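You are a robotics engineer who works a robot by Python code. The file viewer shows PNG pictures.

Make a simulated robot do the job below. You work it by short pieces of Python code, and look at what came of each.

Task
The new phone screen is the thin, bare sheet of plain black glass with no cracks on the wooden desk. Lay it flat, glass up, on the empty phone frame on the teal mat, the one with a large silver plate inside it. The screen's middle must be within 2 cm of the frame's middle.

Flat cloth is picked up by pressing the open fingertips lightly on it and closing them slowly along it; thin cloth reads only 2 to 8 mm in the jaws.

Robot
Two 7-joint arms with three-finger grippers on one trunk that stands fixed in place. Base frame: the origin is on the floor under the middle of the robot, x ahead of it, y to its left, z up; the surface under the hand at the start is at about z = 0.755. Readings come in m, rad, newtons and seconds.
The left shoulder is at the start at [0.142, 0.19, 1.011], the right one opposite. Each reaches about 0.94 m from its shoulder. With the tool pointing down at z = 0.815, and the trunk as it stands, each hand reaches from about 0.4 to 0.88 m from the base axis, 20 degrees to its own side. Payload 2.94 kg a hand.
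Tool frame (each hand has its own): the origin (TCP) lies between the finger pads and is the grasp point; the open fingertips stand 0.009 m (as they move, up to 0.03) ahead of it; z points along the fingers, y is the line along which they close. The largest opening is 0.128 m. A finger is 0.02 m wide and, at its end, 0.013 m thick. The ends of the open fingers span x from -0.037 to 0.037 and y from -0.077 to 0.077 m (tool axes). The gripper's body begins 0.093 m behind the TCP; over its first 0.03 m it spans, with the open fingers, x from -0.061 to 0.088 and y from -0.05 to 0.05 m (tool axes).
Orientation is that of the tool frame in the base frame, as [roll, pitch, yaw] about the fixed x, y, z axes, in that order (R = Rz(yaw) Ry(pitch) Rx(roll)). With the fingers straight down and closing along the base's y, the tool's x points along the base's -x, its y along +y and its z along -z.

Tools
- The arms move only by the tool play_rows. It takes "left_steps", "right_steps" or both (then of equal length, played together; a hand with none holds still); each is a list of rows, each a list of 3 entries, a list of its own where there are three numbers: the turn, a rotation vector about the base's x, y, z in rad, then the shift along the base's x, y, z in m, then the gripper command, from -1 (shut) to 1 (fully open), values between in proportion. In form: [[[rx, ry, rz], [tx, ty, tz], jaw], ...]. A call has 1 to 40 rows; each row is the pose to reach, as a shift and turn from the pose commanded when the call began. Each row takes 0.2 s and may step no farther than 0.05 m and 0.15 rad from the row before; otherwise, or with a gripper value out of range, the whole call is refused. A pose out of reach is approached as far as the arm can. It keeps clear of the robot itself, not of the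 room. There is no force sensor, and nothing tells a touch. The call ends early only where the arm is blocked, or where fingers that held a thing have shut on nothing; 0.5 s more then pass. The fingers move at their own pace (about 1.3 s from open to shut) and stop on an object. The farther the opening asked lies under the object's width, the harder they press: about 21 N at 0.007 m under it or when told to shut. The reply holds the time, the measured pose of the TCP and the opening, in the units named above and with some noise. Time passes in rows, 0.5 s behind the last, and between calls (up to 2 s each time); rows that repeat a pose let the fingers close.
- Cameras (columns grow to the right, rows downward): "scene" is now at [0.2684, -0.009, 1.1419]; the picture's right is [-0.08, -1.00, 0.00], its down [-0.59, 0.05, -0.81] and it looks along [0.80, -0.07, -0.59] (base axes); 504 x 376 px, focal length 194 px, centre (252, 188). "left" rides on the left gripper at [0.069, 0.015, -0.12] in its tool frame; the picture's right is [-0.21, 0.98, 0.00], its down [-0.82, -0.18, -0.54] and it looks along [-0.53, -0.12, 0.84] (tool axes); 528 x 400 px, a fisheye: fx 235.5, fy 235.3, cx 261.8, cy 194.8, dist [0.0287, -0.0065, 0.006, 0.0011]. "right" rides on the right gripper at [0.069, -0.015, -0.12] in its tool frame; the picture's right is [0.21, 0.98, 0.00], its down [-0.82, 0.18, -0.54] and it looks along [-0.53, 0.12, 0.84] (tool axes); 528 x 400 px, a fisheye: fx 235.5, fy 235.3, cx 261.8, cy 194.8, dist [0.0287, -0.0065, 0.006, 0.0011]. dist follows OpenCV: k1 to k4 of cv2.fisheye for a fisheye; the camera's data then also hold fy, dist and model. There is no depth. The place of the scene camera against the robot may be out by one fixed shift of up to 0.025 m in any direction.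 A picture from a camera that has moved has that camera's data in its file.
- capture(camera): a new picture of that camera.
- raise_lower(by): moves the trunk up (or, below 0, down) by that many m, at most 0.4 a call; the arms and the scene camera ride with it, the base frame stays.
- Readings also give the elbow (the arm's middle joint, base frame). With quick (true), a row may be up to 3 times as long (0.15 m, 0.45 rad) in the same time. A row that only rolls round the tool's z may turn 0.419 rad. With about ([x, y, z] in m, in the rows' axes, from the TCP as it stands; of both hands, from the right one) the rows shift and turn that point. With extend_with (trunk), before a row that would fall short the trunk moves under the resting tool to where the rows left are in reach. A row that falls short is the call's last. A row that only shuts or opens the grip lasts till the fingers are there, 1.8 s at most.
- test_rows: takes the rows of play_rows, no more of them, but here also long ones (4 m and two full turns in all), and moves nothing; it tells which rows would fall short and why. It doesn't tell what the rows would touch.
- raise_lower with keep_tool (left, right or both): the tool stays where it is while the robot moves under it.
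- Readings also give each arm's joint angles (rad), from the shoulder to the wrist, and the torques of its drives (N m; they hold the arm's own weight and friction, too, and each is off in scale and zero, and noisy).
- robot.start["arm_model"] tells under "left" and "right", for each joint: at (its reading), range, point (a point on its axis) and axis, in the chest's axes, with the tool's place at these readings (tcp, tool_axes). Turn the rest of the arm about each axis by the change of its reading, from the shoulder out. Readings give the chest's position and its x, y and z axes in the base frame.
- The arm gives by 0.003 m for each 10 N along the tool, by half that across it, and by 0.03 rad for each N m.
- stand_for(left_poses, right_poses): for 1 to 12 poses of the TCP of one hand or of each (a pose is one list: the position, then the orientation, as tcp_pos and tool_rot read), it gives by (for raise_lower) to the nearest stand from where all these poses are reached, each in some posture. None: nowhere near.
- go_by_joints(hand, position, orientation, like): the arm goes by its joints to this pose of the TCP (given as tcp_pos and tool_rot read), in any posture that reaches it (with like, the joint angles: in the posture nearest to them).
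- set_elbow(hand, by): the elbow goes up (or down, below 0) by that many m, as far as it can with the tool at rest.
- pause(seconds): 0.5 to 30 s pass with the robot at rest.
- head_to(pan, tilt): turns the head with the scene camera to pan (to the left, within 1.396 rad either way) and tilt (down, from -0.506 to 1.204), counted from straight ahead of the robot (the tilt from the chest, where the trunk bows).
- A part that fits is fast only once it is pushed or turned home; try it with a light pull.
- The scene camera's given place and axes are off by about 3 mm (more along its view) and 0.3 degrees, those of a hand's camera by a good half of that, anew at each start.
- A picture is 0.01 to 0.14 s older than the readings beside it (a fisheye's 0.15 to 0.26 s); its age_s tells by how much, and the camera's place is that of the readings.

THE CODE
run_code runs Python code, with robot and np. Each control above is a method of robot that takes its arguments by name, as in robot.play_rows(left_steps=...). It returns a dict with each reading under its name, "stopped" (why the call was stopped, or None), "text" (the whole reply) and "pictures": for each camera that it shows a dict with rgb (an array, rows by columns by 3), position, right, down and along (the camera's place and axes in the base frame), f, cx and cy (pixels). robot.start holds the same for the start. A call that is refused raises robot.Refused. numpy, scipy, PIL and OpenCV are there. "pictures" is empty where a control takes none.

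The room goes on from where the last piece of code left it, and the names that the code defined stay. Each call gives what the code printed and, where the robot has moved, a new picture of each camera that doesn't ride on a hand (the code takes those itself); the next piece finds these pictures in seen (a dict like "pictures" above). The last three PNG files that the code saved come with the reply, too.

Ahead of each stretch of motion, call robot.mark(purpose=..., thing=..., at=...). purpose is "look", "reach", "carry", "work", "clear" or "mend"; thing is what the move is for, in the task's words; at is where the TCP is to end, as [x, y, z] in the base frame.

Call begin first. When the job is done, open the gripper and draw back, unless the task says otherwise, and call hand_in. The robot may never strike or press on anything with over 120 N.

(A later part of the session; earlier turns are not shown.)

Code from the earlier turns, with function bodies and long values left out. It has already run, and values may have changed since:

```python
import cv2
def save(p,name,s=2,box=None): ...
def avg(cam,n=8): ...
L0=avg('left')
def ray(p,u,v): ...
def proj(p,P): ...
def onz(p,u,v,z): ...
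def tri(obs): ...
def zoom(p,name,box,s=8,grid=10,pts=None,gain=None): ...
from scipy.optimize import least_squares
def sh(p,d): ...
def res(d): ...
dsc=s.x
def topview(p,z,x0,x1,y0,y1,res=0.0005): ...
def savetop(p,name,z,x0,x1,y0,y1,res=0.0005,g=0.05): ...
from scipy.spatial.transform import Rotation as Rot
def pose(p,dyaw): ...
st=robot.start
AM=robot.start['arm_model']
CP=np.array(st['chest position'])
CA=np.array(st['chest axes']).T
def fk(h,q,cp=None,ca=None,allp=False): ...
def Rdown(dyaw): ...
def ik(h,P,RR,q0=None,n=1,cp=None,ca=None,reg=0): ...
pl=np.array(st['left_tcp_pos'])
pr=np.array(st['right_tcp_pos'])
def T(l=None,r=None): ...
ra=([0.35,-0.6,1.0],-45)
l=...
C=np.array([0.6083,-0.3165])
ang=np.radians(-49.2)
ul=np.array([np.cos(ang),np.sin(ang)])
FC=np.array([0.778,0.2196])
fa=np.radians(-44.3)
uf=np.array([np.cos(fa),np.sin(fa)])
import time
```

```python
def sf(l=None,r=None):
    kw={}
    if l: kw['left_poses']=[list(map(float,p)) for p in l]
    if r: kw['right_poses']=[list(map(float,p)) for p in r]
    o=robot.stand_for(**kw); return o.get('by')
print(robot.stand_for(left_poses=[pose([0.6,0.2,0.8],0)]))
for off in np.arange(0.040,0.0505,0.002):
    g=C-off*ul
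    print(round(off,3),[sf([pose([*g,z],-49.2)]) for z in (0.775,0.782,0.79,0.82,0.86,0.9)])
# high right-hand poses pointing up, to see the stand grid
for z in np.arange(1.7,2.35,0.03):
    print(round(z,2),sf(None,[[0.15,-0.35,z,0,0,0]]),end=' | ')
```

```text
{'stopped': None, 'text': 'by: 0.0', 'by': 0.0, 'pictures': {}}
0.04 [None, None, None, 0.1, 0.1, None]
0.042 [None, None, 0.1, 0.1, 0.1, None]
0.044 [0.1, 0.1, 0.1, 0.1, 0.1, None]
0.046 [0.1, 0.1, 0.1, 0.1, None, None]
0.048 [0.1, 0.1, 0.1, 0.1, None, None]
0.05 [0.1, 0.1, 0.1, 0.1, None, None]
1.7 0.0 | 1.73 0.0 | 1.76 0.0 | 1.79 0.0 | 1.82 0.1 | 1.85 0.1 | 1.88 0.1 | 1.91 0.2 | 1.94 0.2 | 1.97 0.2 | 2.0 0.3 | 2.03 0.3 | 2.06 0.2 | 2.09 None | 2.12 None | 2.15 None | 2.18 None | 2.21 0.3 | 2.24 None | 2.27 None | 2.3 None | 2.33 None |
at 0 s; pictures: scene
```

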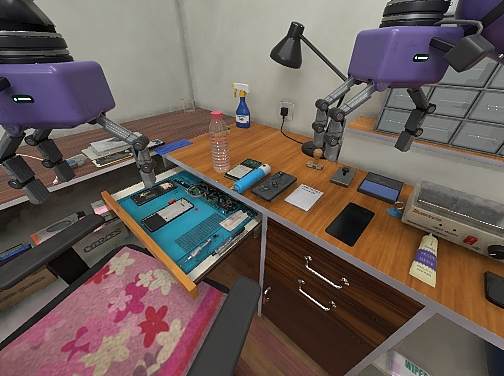

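```python
robot.mark(purpose='look',thing='new phone screen on the wooden desk',at=[float(v) for v in pl])
o=robot.head_to(pan=-0.8,tilt=0.66);print(o['text'])
c=robot.capture(camera='scene');print(c.keys())
sc2=avg('scene');save(sc2,'a.png',3)
```

```text
clock: 1.5
left_tcp_pos: [0.5313, 0.1867, 0.9627]
left_tool_rot: [-3.141, 0.001, 3.141]
left_finger_gap: 0.1282
left_joint angles: [1.977, 1.36, -0.684, 1.993, 1.862, -2.011, 1.185]
left_joint torques: [16.43, 7.67, 8.63, -2.18, -0.04, -0.1, 0.14]
left_elbow: [0.3892, 0.4535, 1.0528]
right_tcp_pos: [0.5581, -0.2374, 0.994]
right_tool_rot: [-3.141, 0.001, -3.14]
right_finger_gap: 0.1278
right_joint angles: [2.101, 1.463, -0.813, 1.843, 1.873, -2.011, 0.976]
right_joint torques: [18.44, 6.1, 9.88, -2.59, -0.02, 0.22, -0.03]
right_elbow: [0.3667, -0.4701, 1.0811]
trunk travel left (down, up): [-0.214, 0.333]
chest position: [0.0924, 0.0001, 1.0145]
chest axes: [[0.7783, 0.0, -0.6279], [0.0, 1.0, 0.0], [0.6279, 0.0, 0.7783]]
head pan, tilt: [-0.798, 0.66]
dict_keys(['stopped', 'text', 'taken', 'pictures'])
at 1 s; pictures: scene, a.png
```

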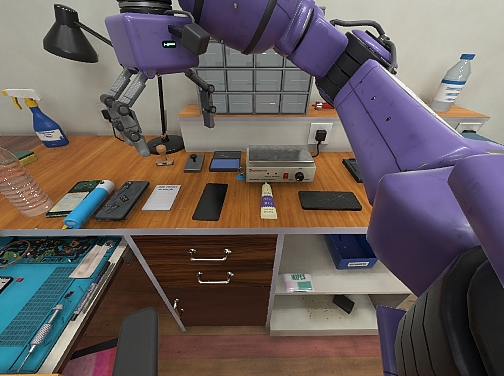

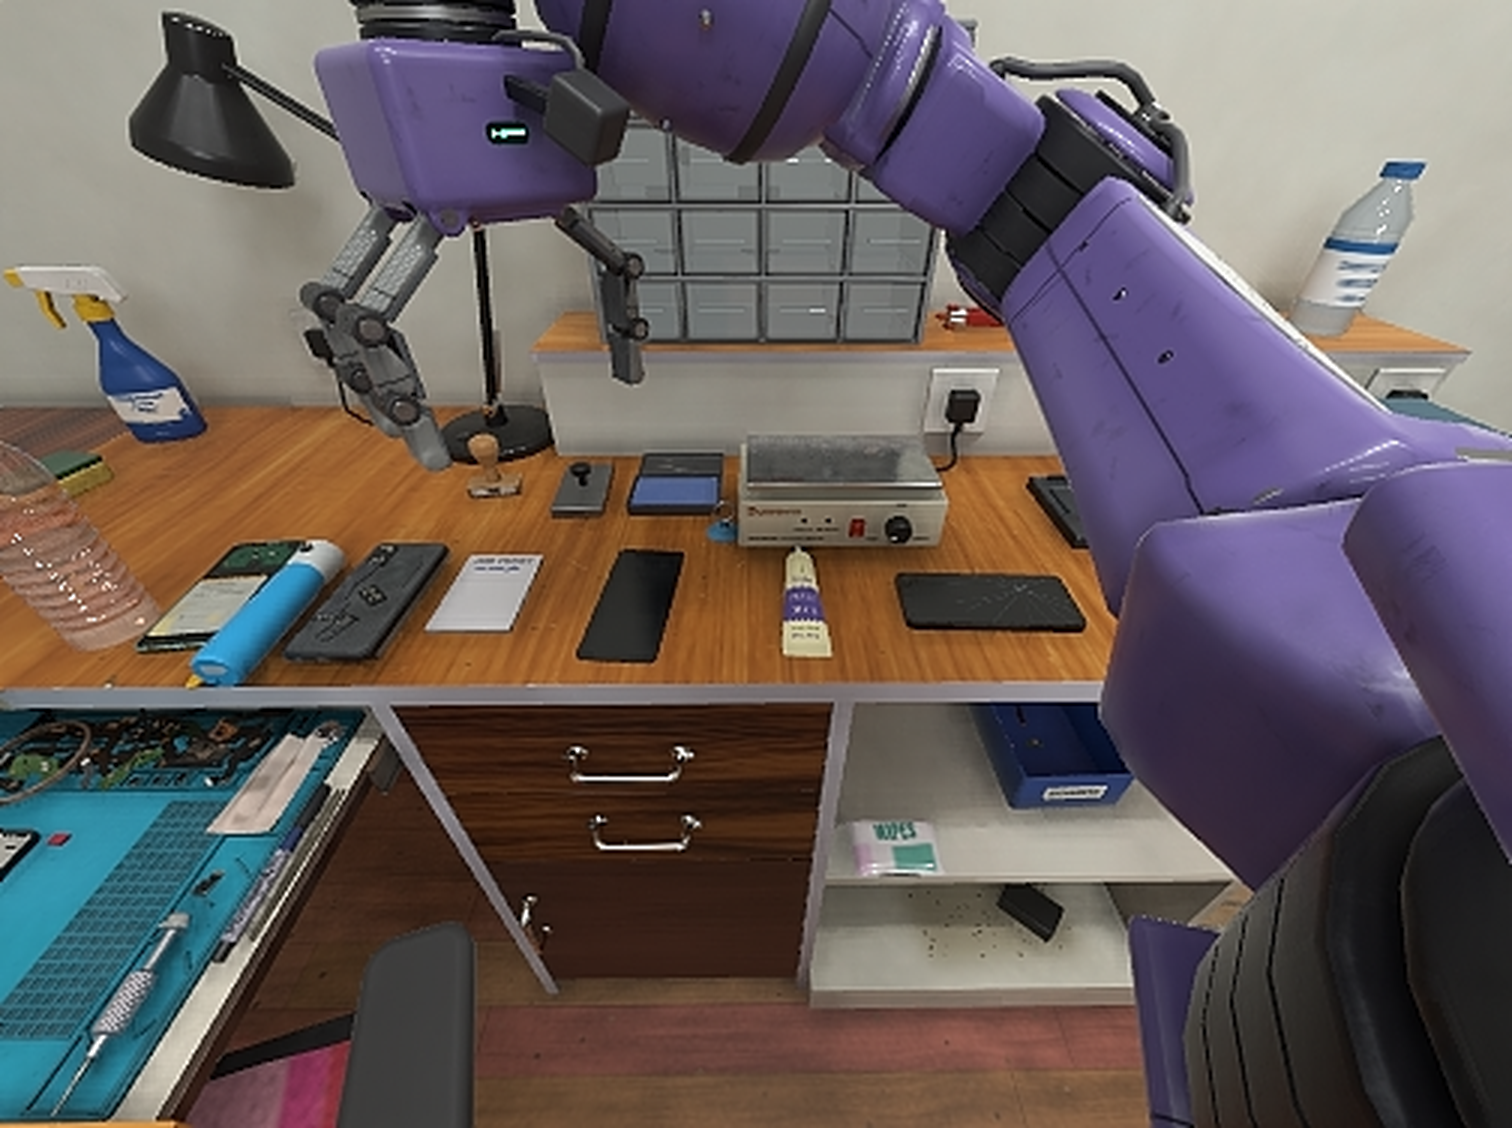

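```python
zoom(sc2,'a.png',(180,172,245,232),14,5)
zoom(L0,'b.png',(345,85,425,245),6,10,gain=0.6)
zoom(L0,'c.png',(115,170,195,260),10,10,gain=0.6)
def toolpt(pos,rot,p): return np.array(pos)+Rot.from_euler('xyz',rot).as_matrix()@np.array(p)
for p in [(0.037,0.064,0.009),(0.017,0.064,0.009),(-0.017,0.064,0.009),(-0.037,0.064,0.009),(0.01,-0.064,0.009),(-0.01,-0.064,0.009)]:
    print(p,proj(L0,toolpt(st['left_tcp_pos'],st['left_tool_rot'],p)).round(1))
for ra in [([0.30,-0.50,0.97],-45),([0.28,-0.52,0.97],-55),([0.25,-0.55,0.97],-60)]:
    print(T(r=[ra]))
    q=np.array(st['right_joint angles'])
    for s in np.linspace(0,1,8)[1:]:
        e,q=ik('right',pr+(np.array(ra[0])-pr)*s,Rdown(ra[1]*s),q,reg=1e-3)[0]
    print(e,q.round(2),fk('right',q,allp=True)[2][3].round(3))
```

```text
(0.037, 0.064, 0.009) [358.5 101.3]
(0.017, 0.064, 0.009) [360.4 134.1]
(-0.017, 0.064, 0.009) [361.1 182.7]
(-0.037, 0.064, 0.009) [360.5 206.7]
(0.01, -0.064, 0.009) [163.4 183.9]
(-0.01, -0.064, 0.009) [174.9 207.9]
right hand would fall short: row 1 (row 1: the arm would meet the robot's body; short by 0.027 m and 0.052 rad; another posture of the arm reaches the last pose; with extend_with the robot looks for a place from which the rows are in reach)
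1.4067389716386025e-05 [ 2.41  2.57 -1.3   2.12  1.95 -1.96  0.94] [-0.007 -0.518  1.069]
right hand would fall short: row 1 (row 1: the arm would meet the robot's body; short by 0.055 m and 0.14 rad; another posture of the arm reaches the last pose; with extend_with the robot looks for a place from which the rows are in reach)
0.014954142228814523 [ 2.43  2.57 -1.31  2.06  1.92 -2.01  1.05] [-0.006 -0.518  1.066]
right hand would fall short: row 1 (row 1: the arm would meet the robot's body; short by 0.098 m and 0.227 rad; another posture of the arm reaches the last pose; with extend_with the robot looks for a place from which the rows are in reach)
0.04020564999346552 [ 2.35  2.57 -1.31  1.95  1.89 -2.01  1.01] [-0.008 -0.515  1.08 ]
at 1 s; pictures: scene, a.png, b.png, c.png
```

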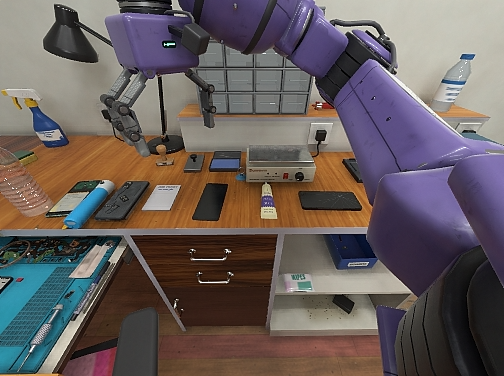

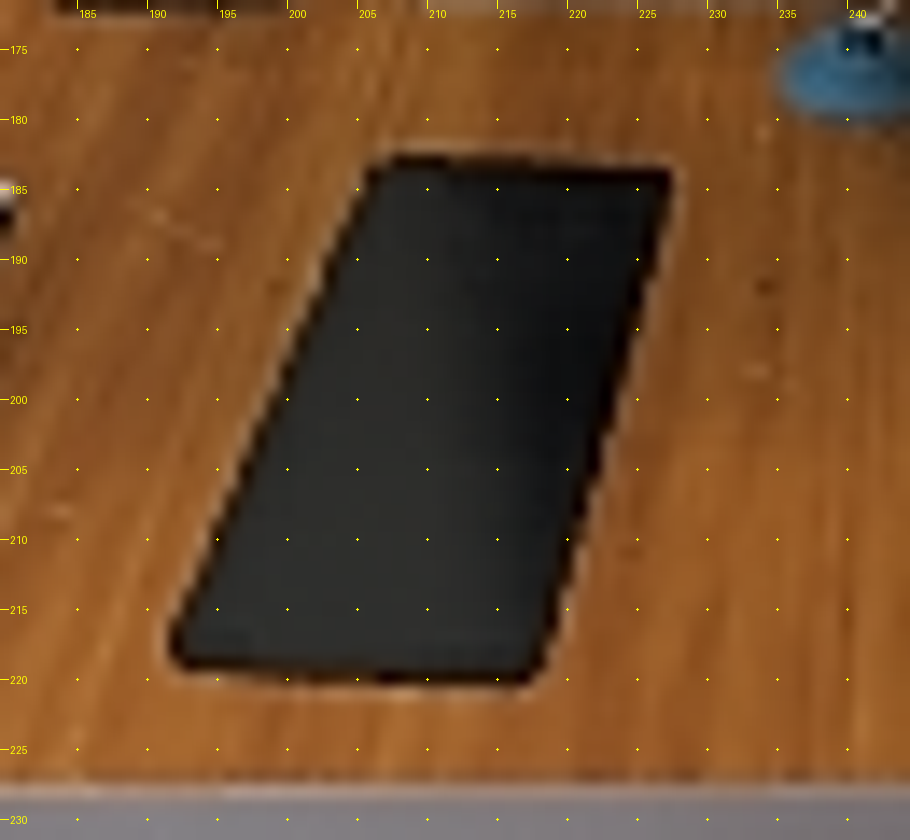

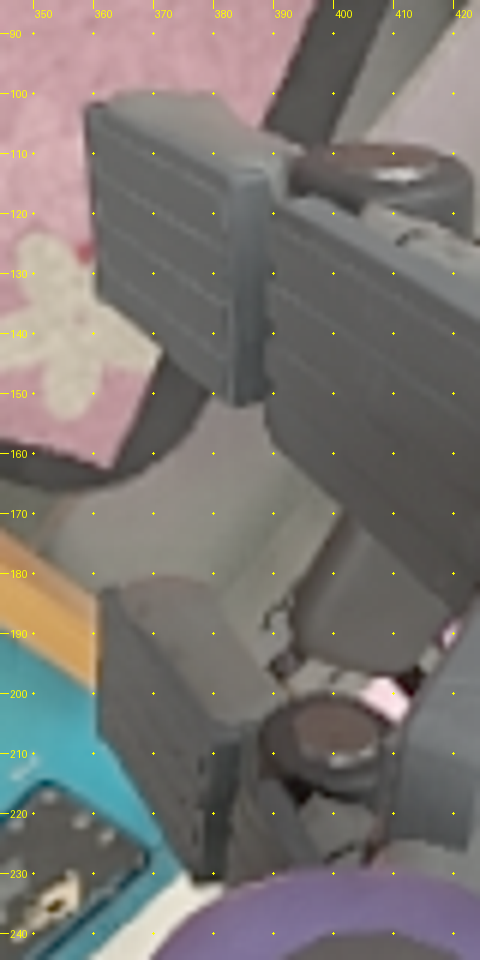

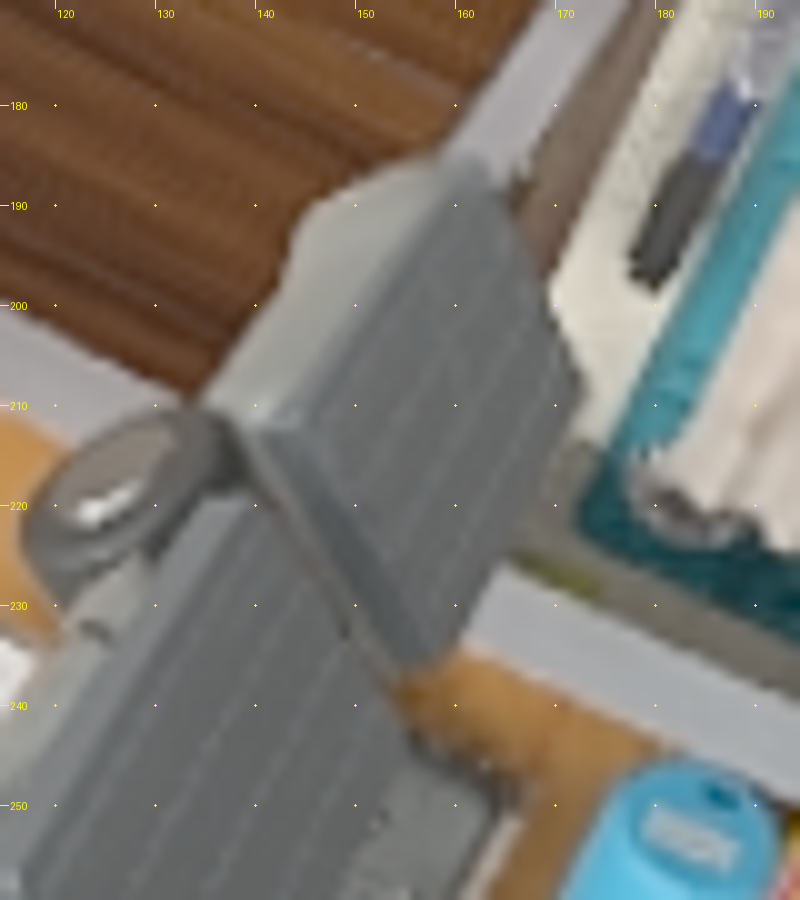

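```python
print(onz(sh(sc2,dsc),250,152,0.755), onz(sh(sc2,dsc),330,200,0.76),onz(sh(sc2,dsc),365,215,0.755))
def smooth(n):
    t=np.arange(1,n+1)/n; return t*t*(3-2*t)
def trap(n,a=0.25):
    t=np.arange(1,n+1)/n; v=1/(1-a)
    return np.where(t<a,v*t*t/(2*a),np.where(t>1-a,1-v*(1-t)**2/(2*a),v*(t-a/2)))
shR=np.array([0.142,-0.19])
d=pr[:2]-shR;r0=np.linalg.norm(d);a0=np.arctan2(d[1],d[0])
def rpath(s,r1=0.46,a1=np.radians(-68),z1=0.98):
    r=r0+(r1-r0)*s;a=a0+(a1-a0)*s
    return np.array([*(shR+r*np.array([np.cos(a),np.sin(a)])),pr[2]+(z1-pr[2])*s]),np.degrees(a1-a0)*s
rr=[rpath(s) for s in trap(14)];print(rr[-1])
print(T(r=rr))
q=np.array(st['right_joint angles'])
for p,a in rr:
    e,q=ik('right',p,Rdown(a),q,reg=1e-3)[0]
print(e,q.round(2),fk('right',q,allp=True)[2][3].round(3))
g=C-0.01*ul
tgt=np.array([*g,0.84])
q=np.array(st['left_joint angles'])
for s in np.linspace(0,1,11)[1:]:
    p=pl+(tgt-pl)*s
    e,q=ik('left',p,Rdown(-49*s),q,reg=1e-3)[0]
    print(round(s,1),p.round(3),round(e,4),q.round(2),fk('left',q,allp=True)[2][3].round(3),T(l=[(p,-49*s)])[:120])
```

```text
[ 0.74339133 -0.60312087  0.755     ] [ 0.36734447 -0.54694575  0.76      ] [ 0.27479018 -0.56149205  0.755     ]
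(array([ 0.31431903, -0.61650457,  0.98      ]), np.float64(-61.52835802672624))
every row is in reach
6.023194903713278e-08 [ 1.94  2.55 -1.24  1.72  1.99 -1.72  0.79] [ 0.005 -0.497  1.155]
0.1 [0.538 0.137 0.951] 0.0 [ 2.02  1.22 -0.74  1.98  1.82 -2.    1.2 ] [0.425 0.419 1.041] every row is in reach
0.2 [0.545 0.088 0.938] 0.0 [ 2.05  1.09 -0.79  1.94  1.77 -1.99  1.19] [0.453 0.379 1.033] every row is in reach
0.3 [0.552 0.038 0.926] 0.0 [ 2.08  0.96 -0.84  1.89  1.71 -1.98  1.16] [0.476 0.337 1.027] every row is in reach
0.4 [ 0.559 -0.011  0.914] 0.0 [ 2.11  0.84 -0.89  1.81  1.65 -1.96  1.11] [0.492 0.293 1.022] left hand would fall short: row 1 (row 1: the arm would meet the robot's body; short by 0.019 m and 0.035 rad; the last 
0.5 [ 0.566 -0.061  0.901] 0.0 [ 2.15  0.72 -0.94  1.71  1.6  -1.93  1.04] [0.503 0.248 1.019] left hand would fall short: row 1 (row 1: the arm would meet the robot's body; short by 0.072 m and 0.122 rad; the last 
0.6 [ 0.574 -0.111  0.889] 0.0 [ 2.18  0.6  -0.99  1.58  1.55 -1.9   0.95] [0.507 0.202 1.018] left hand would fall short: row 1 (row 1: the arm would meet the robot's body; short by 0.128 m and 0.209 rad; the last 
0.7 [ 0.581 -0.16   0.877] 0.0 [ 2.21  0.47 -1.03  1.44  1.51 -1.87  0.84] [0.506 0.155 1.019] left hand would fall short: row 1 (row 1: the arm would meet the robot's body; short by 0.178 m and 0.297 rad; the last 
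0.8 [ 0.588 -0.21   0.865] 0.0 [ 2.25  0.34 -1.07  1.26  1.47 -1.82  0.7 ] [0.498 0.105 1.021] left hand would fall short: row 1 (row 1: the arm would meet the robot's body; short by 0.228 m and 0.367 rad; the last 
0.9 [ 0.595 -0.259  0.852] 0.0 [ 2.3   0.2  -1.1   1.03  1.45 -1.77  0.54] [0.481 0.052 1.026] left hand would fall short: row 1 (row 1: the arm would meet the robot's body; short by 0.285 m and 0.471 rad; the last 
1.0 [ 0.602 -0.309  0.84 ] 0.0 [ 2.36  0.01 -1.12  0.7   1.43 -1.72  0.33] [ 0.447 -0.012  1.034] left hand would fall short: row 1 (row 1: the arm would meet the robot's body; short by 0.337 m and 0.559 rad; no clear
at 1 s; pictures: scene
```

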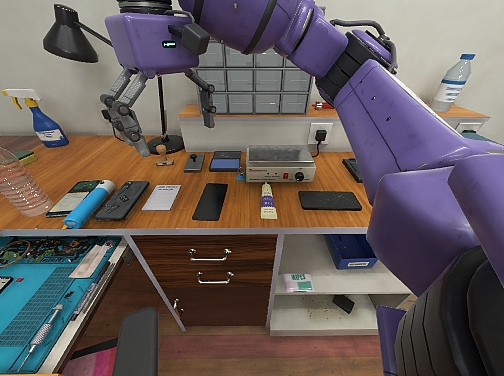

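```python
rr=[rpath(s,a1=np.radians(-63)) for s in trap(14)]
robot.mark(purpose='clear',thing='room above the new phone screen',at=[float(v) for v in rr[-1][0]])
o=robot.play_rows(right_steps=[[[0,0,float(np.radians(a))],[float(v) for v in p-pr],1.0] for p,a in rr]);print(o['text'])
last=o
for off in [0,0.01,0.02]:
    g=C-off*ul;f=FC-off*uf
    print(off,sf([pose([*g,0.78],-49.2),pose([*f,0.69],-44.3)]),T(l=[([*g,0.84],-49.2),([*g,0.778],-49.2),([*g,0.86],-49.2),([*f,0.80],-44.3),([*f,0.69],-44.3)]))
```

```text
clock: 4.7
left_tcp_pos: [0.5311, 0.1868, 0.9629]
left_tool_rot: [-3.141, 0.001, 3.141]
left_finger_gap: 0.1282
left_joint angles: [1.976, 1.36, -0.684, 1.993, 1.861, -2.009, 1.185]
left_joint torques: [16.64, 7.31, 8.79, -2.12, -0.08, -0.09, 0.13]
left_elbow: [0.3878, 0.4524, 1.0512]
right_tcp_pos: [0.3512, -0.6014, 0.983]
right_tool_rot: [3.137, -0.001, 2.154]
right_finger_gap: 0.1278
right_joint angles: [1.925, 2.473, -1.185, 1.71, 1.995, -1.726, 0.785]
right_joint torques: [-0.71, 6.2, 10.65, -4.0, -0.07, 0.14, 0.01]
right_elbow: [0.0307, -0.5057, 1.1536]
right joints allow a turn about the tool's z of: [2.269, -1.047]
trunk travel left (down, up): [-0.214, 0.333]
chest position: [0.0922, 0.0002, 1.0149]
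chest axes: [[0.7786, -0.0001, -0.6275], [0.0001, 1.0, -0.0001], [0.6275, 0.0, 0.7786]]
head pan, tilt: [-0.798, 0.66]
0 None left hand would fall short: row 1, 2, 3, 4 (row 1: the arm would meet the robot's body; short by 0.352 m and 0.576 rad; another posture of the arm reaches the last pose; with extend_with the robot looks for a place from which the rows are in reach)
0.01 None left hand would fall short: row 1, 2, 3, 4 (row 1: the arm would meet the robot's body; short by 0.337 m and 0.559 rad; another posture of the arm reaches the last pose; with extend_with the robot looks for a place from which the rows are in reach)
0.02 None left hand would fall short: row 1, 2, 3, 4 (row 1: the arm would meet the robot's body; short by 0.311 m and 0.524 rad; another posture of the arm reaches the last pose; with extend_with the robot looks for a place from which the rows are in reach)
at 5 s; pictures: scene
```

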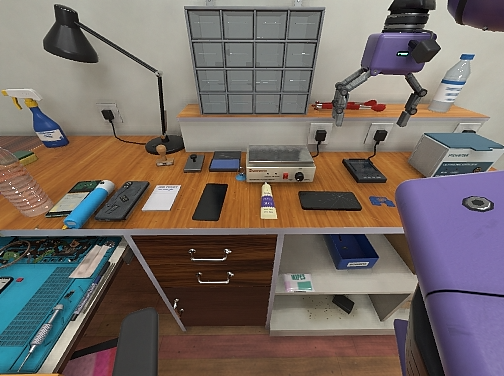

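```python
print(T(l=[([0.6085,-0.316,0.86],-49)]))
print(T(l=[([0.58,0.0,0.92],-20)]))
for y in [0,-0.05,-0.1,-0.125,-0.15,-0.2,-0.25,-0.3]:
    print(y,[sf([pose([0.6085,y,z],-49)]) for z in (0.6,0.65,0.7,0.74,0.78,0.82,0.86,0.9,0.95)])
for off in [0,0.02,0.04,0.044,0.05]:
    g=C-off*ul
    print(round(off,3),[sf([pose([*g,z],-49.2)]) for z in (0.6,0.65,0.7,0.72,0.74,0.76,0.78,0.82,0.84,0.86,0.9)])
for z in (0.6,0.65,0.7,0.75,0.8):
    l=[([0.58,0.19,z],0)]+[([0.6,y,z],-49) for y in (0.05,0,-0.05,-0.1,-0.15,-0.2,-0.25,-0.3)]
    print(z,T(l=l))
```

```text
left hand would fall short: row 1 (row 1: the arm would meet the robot's body; short by 0.39 m and 0.646 rad; no clear posture reaches the last pose from here; it does with the tool turned by [-0.401, -0.349, 0.0] rad about the base axes; with extend_with the robot looks for a place from which the rows are in reach)
left hand would fall short: row 1 (row 1: the arm would meet the robot's body; short by 0.059 m and 0.105 rad; the last pose is in reach with the trunk moved by 0.05 m; with extend_with the robot looks for a place from which the rows are in reach)
0 [0.0, 0.0, 0.0, 0.0, 0.0, 0.0, 0.0, 0.0, 0.1]
-0.05 [0.0, 0.0, 0.0, 0.0, 0.0, 0.0, 0.0, 0.1, 0.1]
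-0.1 [-0.1, 0.0, 0.0, 0.0, 0.0, 0.0, 0.0, 0.1, 0.1]
-0.125 [-0.1, -0.1, 0.0, 0.0, 0.0, 0.0, 0.0, 0.1, 0.1]
-0.15 [-0.1, -0.1, -0.1, 0.0, 0.0, 0.0, 0.1, 0.1, 0.1]
-0.2 [-0.1, -0.1, 0.0, 0.0, 0.0, 0.0, 0.1, 0.1, 0.1]
-0.25 [-0.1, -0.1, 0.0, 0.0, 0.0, 0.1, 0.1, 0.1, None]
-0.3 [-0.1, None, None, None, None, None, None, None, None]
0 [None, None, None, None, None, None, None, None, None, None, None]
0.02 [-0.1, None, None, None, None, None, None, None, None, None, None]
0.04 [-0.1, -0.1, 0.0, 0.0, 0.0, 0.0, 0.0, 0.1, 0.1, 0.1, 0.1]
0.044 [-0.1, -0.1, 0.0, 0.0, 0.0, 0.0, 0.0, 0.1, 0.1, 0.1, 0.1]
0.05 [-0.1, -0.1, 0.0, 0.0, 0.0, 0.0, 0.0, 0.1, 0.1, 0.1, 0.1]
0.6 left hand would fall short: row 9 (row 9: the arm would meet the robot's body; short by 0.005 m and 0.0 rad; the last pose is in reach with the trunk moved by -0.1 m; with extend_with the robot looks for a place from which the rows are in reach)
0.65 every row is in reach
0.7 left hand would fall short: row 9 (row 9: the arm would meet the robot's body; short by 0.023 m and 0.0 rad; another posture of the arm reaches the last pose; with extend_with the robot looks for a place from which the rows are in reach)
0.75 left hand would fall short: row 9 (row 9: the arm would meet the robot's body; short by 0.036 m and 0.0 rad; no clear posture reaches the last pose from here; it does with the tool turned by [-0.017, -0.262, 0.0] rad about the base axes; with extend_with the robot looks for a place from which the rows are in reach)
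0.8 left hand would fall short: row 8, 9 (row 8: the arm would meet the robot's body; short by 0.02 m and 0.0 rad; no clear posture reaches the last pose from here; it does with the tool turned by [-0.017, -0.262, 0.0] rad about the base axes; with extend_with the robot looks for a place from which the rows are in reach)
at 5 s; pictures: scene
```

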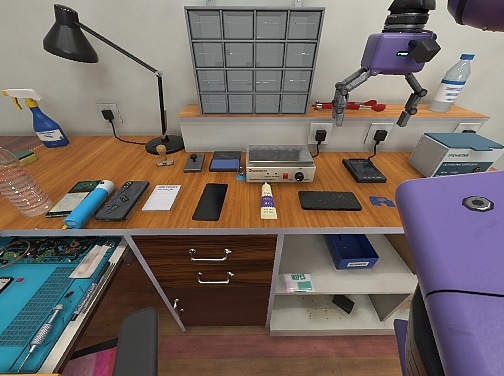

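```python
import re
def brief(t):
    m=re.search(r'rad; (.*?)(; with extend|\))',t); return m.group(1)[:75] if m else t[:40]
for off in [0.024,0.028,0.032,0.036,0.04]:
    g=C-off*ul
    for z in (0.78,0.80,0.83):
        print(off,z,sf([pose([*g,z],-49.2)]),brief(T(l=[([*g,z],-49.2)])))
```

```text
0.024 0.78 None the last pose is in reach with the trunk moved by 0.05 m
0.024 0.8 None the last pose is in reach with the trunk moved by 0.05 m
0.024 0.83 None no clear posture reaches the last pose from here; it does with the tool tur
0.028 0.78 None the last pose is in reach with the trunk moved by 0.05 m
0.028 0.8 None the last pose is in reach with the trunk moved by 0.05 m
0.028 0.83 None the last pose is in reach with the trunk moved by 0.1 m
0.032 0.78 None the last pose is in reach with the trunk moved by 0.05 m
0.032 0.8 None the last pose is in reach with the trunk moved by 0.05 m
0.032 0.83 None the last pose is in reach with the trunk moved by 0.1 m
0.036 0.78 0.0 another posture of the arm reaches the last pose
0.036 0.8 0.0 another posture of the arm reaches the last pose
0.036 0.83 None the last pose is in reach with the trunk moved by 0.05 m
0.04 0.78 0.0 every row is in reach
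0.04 0.8 0.0 another posture of the arm reaches the last pose
0.04 0.83 0.1 the last pose is in reach with the trunk moved by 0.05 m
at 5 s; pictures: scene
```

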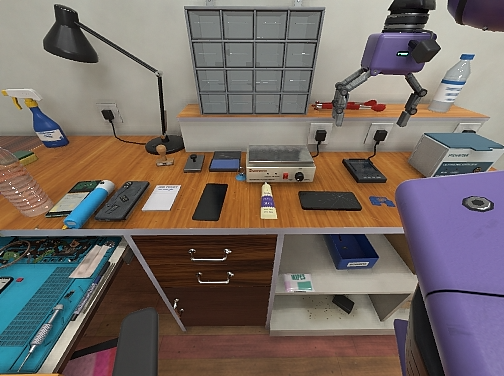

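```python
OFF=0.038;g=C-OFF*ul
robot.mark(purpose='reach',thing='new phone screen',at=[float(g[0]),float(g[1]),0.782])
o=robot.raise_lower(by=0.06,keep_tool='left');print(o['text']);last=o
pl=np.array(o['left_tcp_pos']);pr=np.array(o['right_tcp_pos'])
CP=np.array(o['chest position']);CA=np.array(o['chest axes']).T
for off in [0.025,0.03,0.035,0.04]:
    g=C-off*ul;f=FC-off*uf
    print(off,T(l=[([*g,0.82],-49.2),([*g,0.778],-49.2),([*g,0.82],-49.2),([0.6,0.0,0.84],-47),([*f,0.80],-44.3),([*f,0.688],-44.3)]))
```

```text
clock: 6.3
left_tcp_pos: [0.5313, 0.1867, 0.9623]
left_tool_rot: [-3.141, 0.001, 3.141]
left_finger_gap: 0.1282
left_joint angles: [1.817, 1.354, -0.74, 2.021, 1.758, -1.89, 1.136]
left_joint torques: [17.03, 9.89, 9.54, -1.53, 0.02, -0.25, 0.19]
left_elbow: [0.3693, 0.4622, 1.0868]
right_tcp_pos: [0.3518, -0.6009, 1.0411]
right_tool_rot: [3.14, -0.002, 2.155]
right_finger_gap: 0.1278
right_joint angles: [1.485, 2.51, -1.066, 1.677, 2.19, -1.525, 0.688]
right_joint torques: [1.54, 14.27, 9.56, -6.13, 0.09, 0.16, -0.05]
right_elbow: [0.038, -0.4797, 1.2777]
trunk travel left (down, up): [-0.274, 0.273]
chest position: [0.0781, -0.0007, 1.0728]
chest axes: [[0.811, 0.0001, -0.5851], [0.0, 1.0, 0.0001], [0.5851, 0.0, 0.811]]
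head pan, tilt: [-0.798, 0.66]
0.025 left hand would fall short: row 1 (row 1: the arm would meet the robot's body; short by 0.021 m and 0.035 rad; another posture of the arm reaches the last pose; with extend_with the robot looks for a place from which the rows are in reach)
0.03 left hand would fall short: row 1 (row 1: the arm would meet the robot's body; short by 0.021 m and 0.035 rad; another posture of the arm reaches the last pose; with extend_with the robot looks for a place from which the rows are in reach)
0.035 every row is in reach
0.04 every row is in reach
at 6 s; pictures: scene
```

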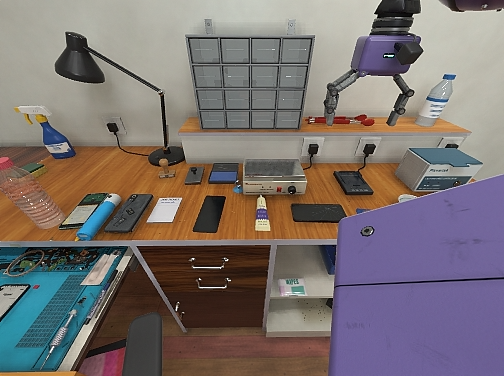

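```python
OFF=0.036;g=C-OFF*ul
cmdP=pl.copy();cmdR=Rot.from_euler('xyz',last['left_tool_rot'])
def rows_to(path):
    return [[[float(v) for v in (Rr*cmdR.inv()).as_rotvec()],[float(v) for v in np.array(p)-cmdP],float(j)] for p,Rr,j in path]
def play(path,**kw):
    global cmdP,cmdR,last
    o=robot.play_rows(left_steps=rows_to(path),**kw);last=o
    if o['stopped']: print('STOPPED',o['text'])
    cmdP=np.array(path[-1][0],float);cmdR=path[-1][1]
    Rm=Rot.from_euler('xyz',o['left_tool_rot'])
    print('t',o['clock'],'cmd',cmdP.round(4),'meas',o['left_tcp_pos'],'roterr',(Rm*cmdR.inv()).as_rotvec().round(4),'gap',o['left_finger_gap'],'\n  q',o['left_joint angles'],'tq',o['left_joint torques'])
    return o
RD=lambda a: Rot.from_matrix(Rdown(a))
jaw=lambda w: 2*w/0.128-1
tgt=np.array([*g,0.812])
path=[(pl+(tgt-pl)*s,RD(-49.2*s),1+(jaw(0.084)-1)*min(1,s*1.3)) for s in trap(16)]
t=robot.test_rows(left_steps=rows_to(path))['text'];print(t)
if t.startswith('every'):
    robot.mark(purpose='reach',thing='new phone screen',at=[float(g[0]),float(g[1]),0.782])
    play(path)
    L1=avg('left');s1=last;save(L1,'a.png',2.5)
    sc3=avg('scene');zoom(sc3,'b.png',(150,150,270,250),8)
```

```text
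every row is in reach
t 10.0 cmd [ 0.5848 -0.2892  0.812 ] meas [0.5862, -0.2884, 0.8129] roterr [ 0.0027  0.0045 -0.0009] gap 0.0849 
  q [2.135, 0.047, -1.129, 0.852, 1.321, -1.651, 0.375] tq [24.58, 5.2, 7.19, 2.28, -0.21, 0.03, 0.19]
at 10 s; pictures: scene, a.png, b.png
```

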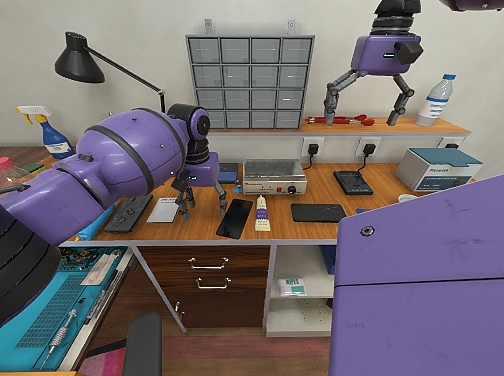

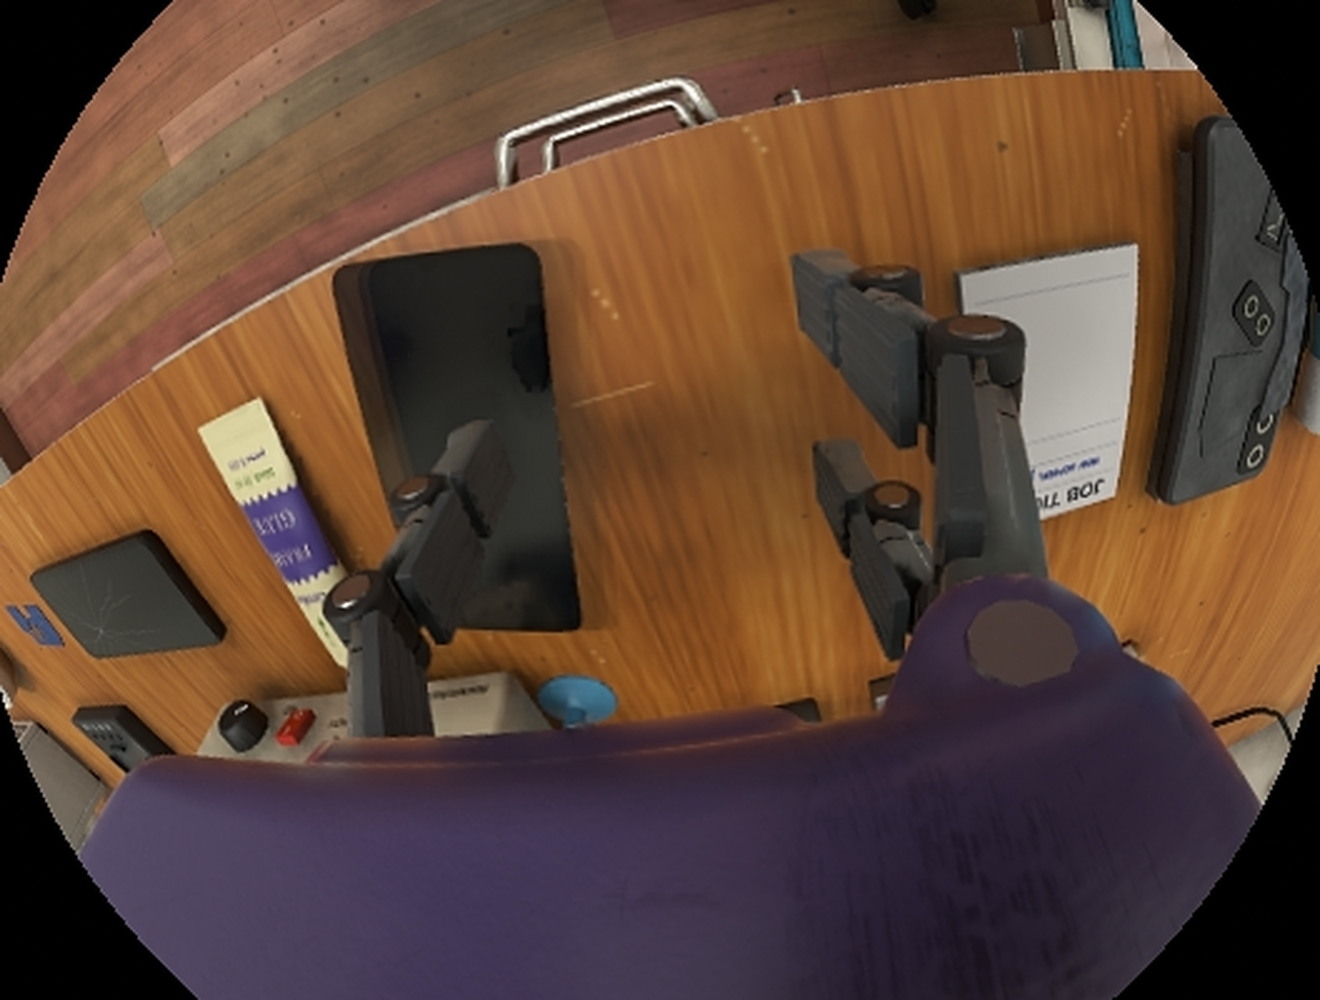

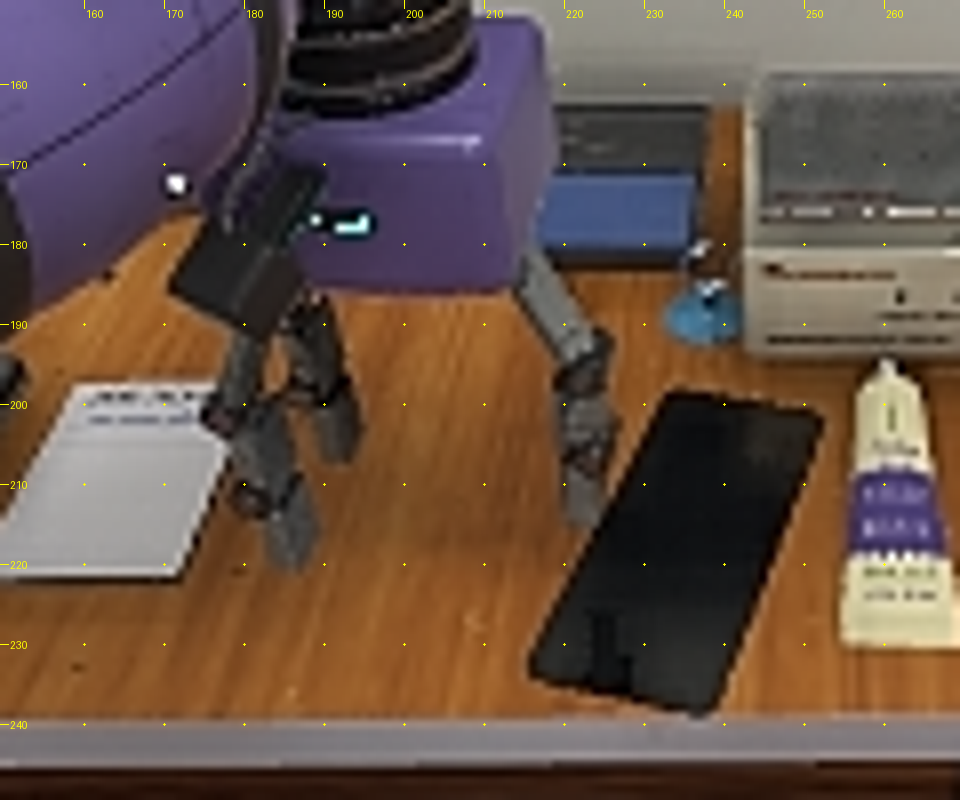

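```python
savetop(L1,'a.png',0.757,0.42,0.78,-0.55,-0.15,0.0004)
zoom(L1,'b.png',(120,85,250,265),6,gain=0.6)
zoom(L1,'c.png',(300,90,380,230),8,gain=0.6)
for z in (0.02,0.025,0.03):
  print(z,[proj(L1,toolpt(s1['left_tcp_pos'],s1['left_tool_rot'],(x,y*0.0849/2,z))).round(1).tolist() for x,y in [(0.037,1),(0.017,1),(-0.017,1),(-0.037,1),(0.01,-1),(-0.01,-1)]])
print(s1['text'])
```

```text
0.02 [[320.2, 101.2], [324.0, 132.0], [328.5, 178.1], [330.1, 201.2], [199.3, 167.5], [208.7, 191.9]]
0.025 [[318.3, 99.8], [322.2, 129.7], [326.8, 174.7], [328.5, 197.5], [200.9, 164.4], [209.9, 188.3]]
0.03 [[316.6, 98.4], [320.5, 127.5], [325.2, 171.5], [327.0, 194.0], [202.5, 161.3], [211.1, 184.9]]
clock: 10.0
left_tcp_pos: [0.5862, -0.2884, 0.8129]
left_tool_rot: [-3.14, -0.005, 2.282]
left_finger_gap: 0.0849
left_joint angles: [2.135, 0.047, -1.129, 0.852, 1.321, -1.651, 0.375]
left_joint torques: [24.58, 5.2, 7.19, 2.28, -0.21, 0.03, 0.19]
left_elbow: [0.4487, 0.0169, 1.0335]
right_tcp_pos: [0.3517, -0.6006, 1.0413]
right_tool_rot: [3.14, -0.002, 2.155]
right_finger_gap: 0.1278
right_joint angles: [1.485, 2.51, -1.066, 1.677, 2.19, -1.527, 0.689]
right_joint torques: [1.7, 13.31, 9.38, -6.26, 0.07, 0.15, -0.07]
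right_elbow: [0.038, -0.4797, 1.2777]
left joints allow a turn about the tool's z of: [0.524, -2.618]
trunk travel left (down, up): [-0.274, 0.273]
chest position: [0.0781, -0.0006, 1.0727]
chest axes: [[0.8109, -0.0001, -0.5851], [0.0001, 1.0, 0.0], [0.5851, 0.0, 0.8109]]
head pan, tilt: [-0.798, 0.66]
at 10 s; pictures: a.png, b.png, c.png
```

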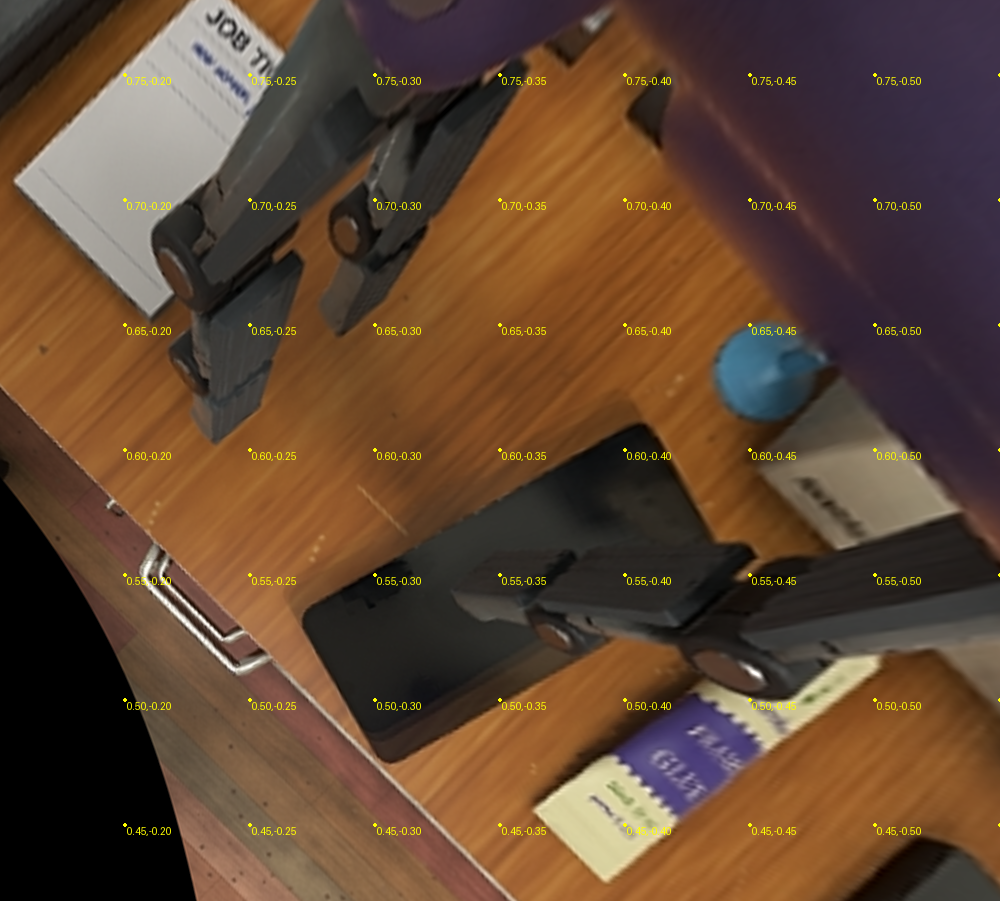

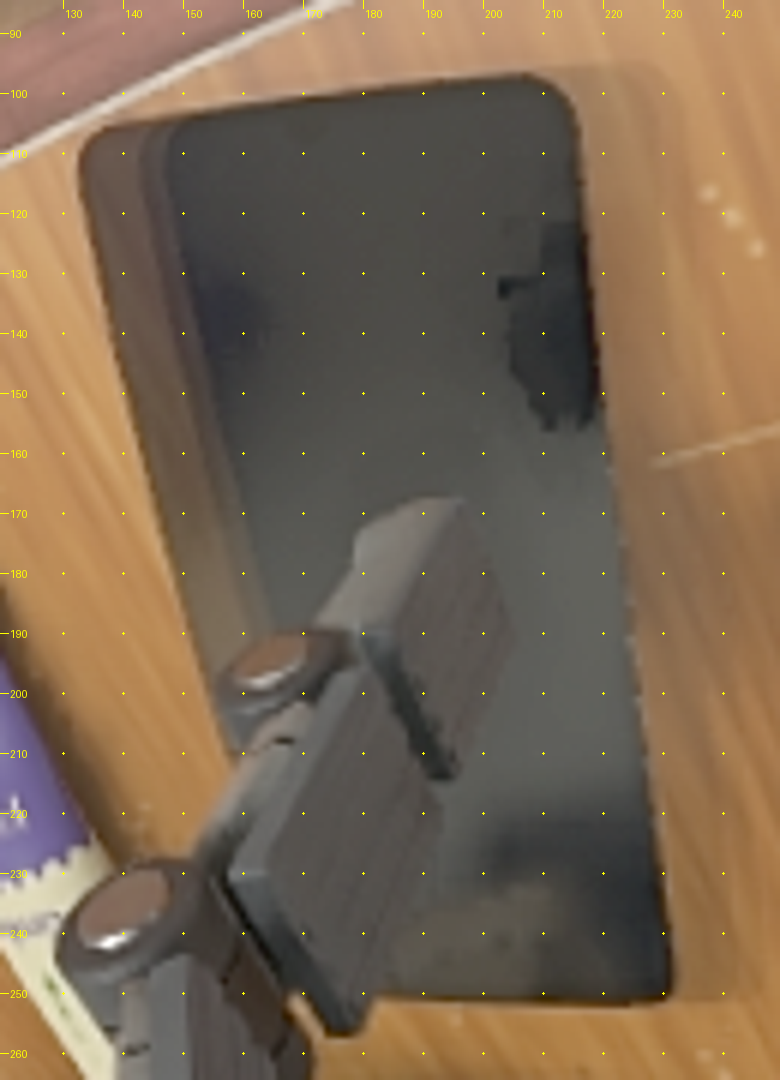

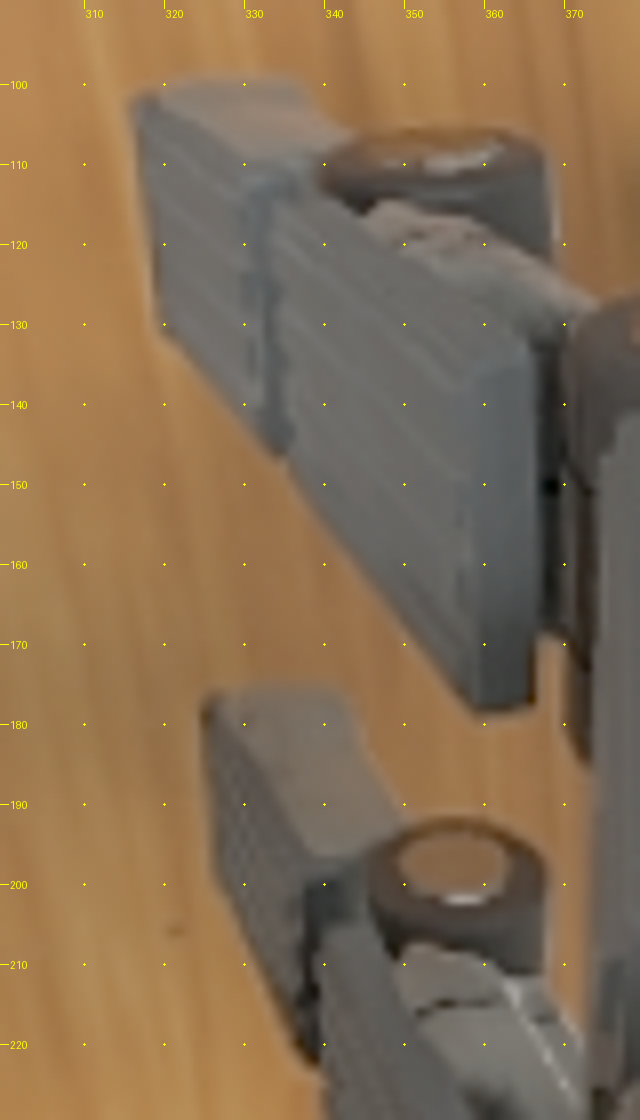

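```python
L1=avg('left');sc3=avg('scene')
savetop(L1,'a.png',0.757,0.42,0.78,-0.55,-0.15,0.0004)
zoom(L1,'b.png',(120,85,250,265),6,gain=0.6)
zoom(sc3,'c.png',(200,180,270,250),12,5)
print({k:v for k,v in L1.items() if k!='rgb'})
```

```text
{'position': array([ 0.5524, -0.2284,  0.9336]), 'right': array([ 0.8798,  0.4754, -0.0012]), 'down': array([ 0.401 , -0.7408,  0.5389]), 'along': array([ 0.2552, -0.4746, -0.8424]), 'f': 235.5, 'cx': 261.8, 'cy': 194.8, 'fy': 235.3, 'dist': array([ 0.0287, -0.0065,  0.006 ,  0.0011]), 'model': 'fisheye', 'age_s': 0.202}
at 10 s; pictures: a.png, b.png, c.png
```

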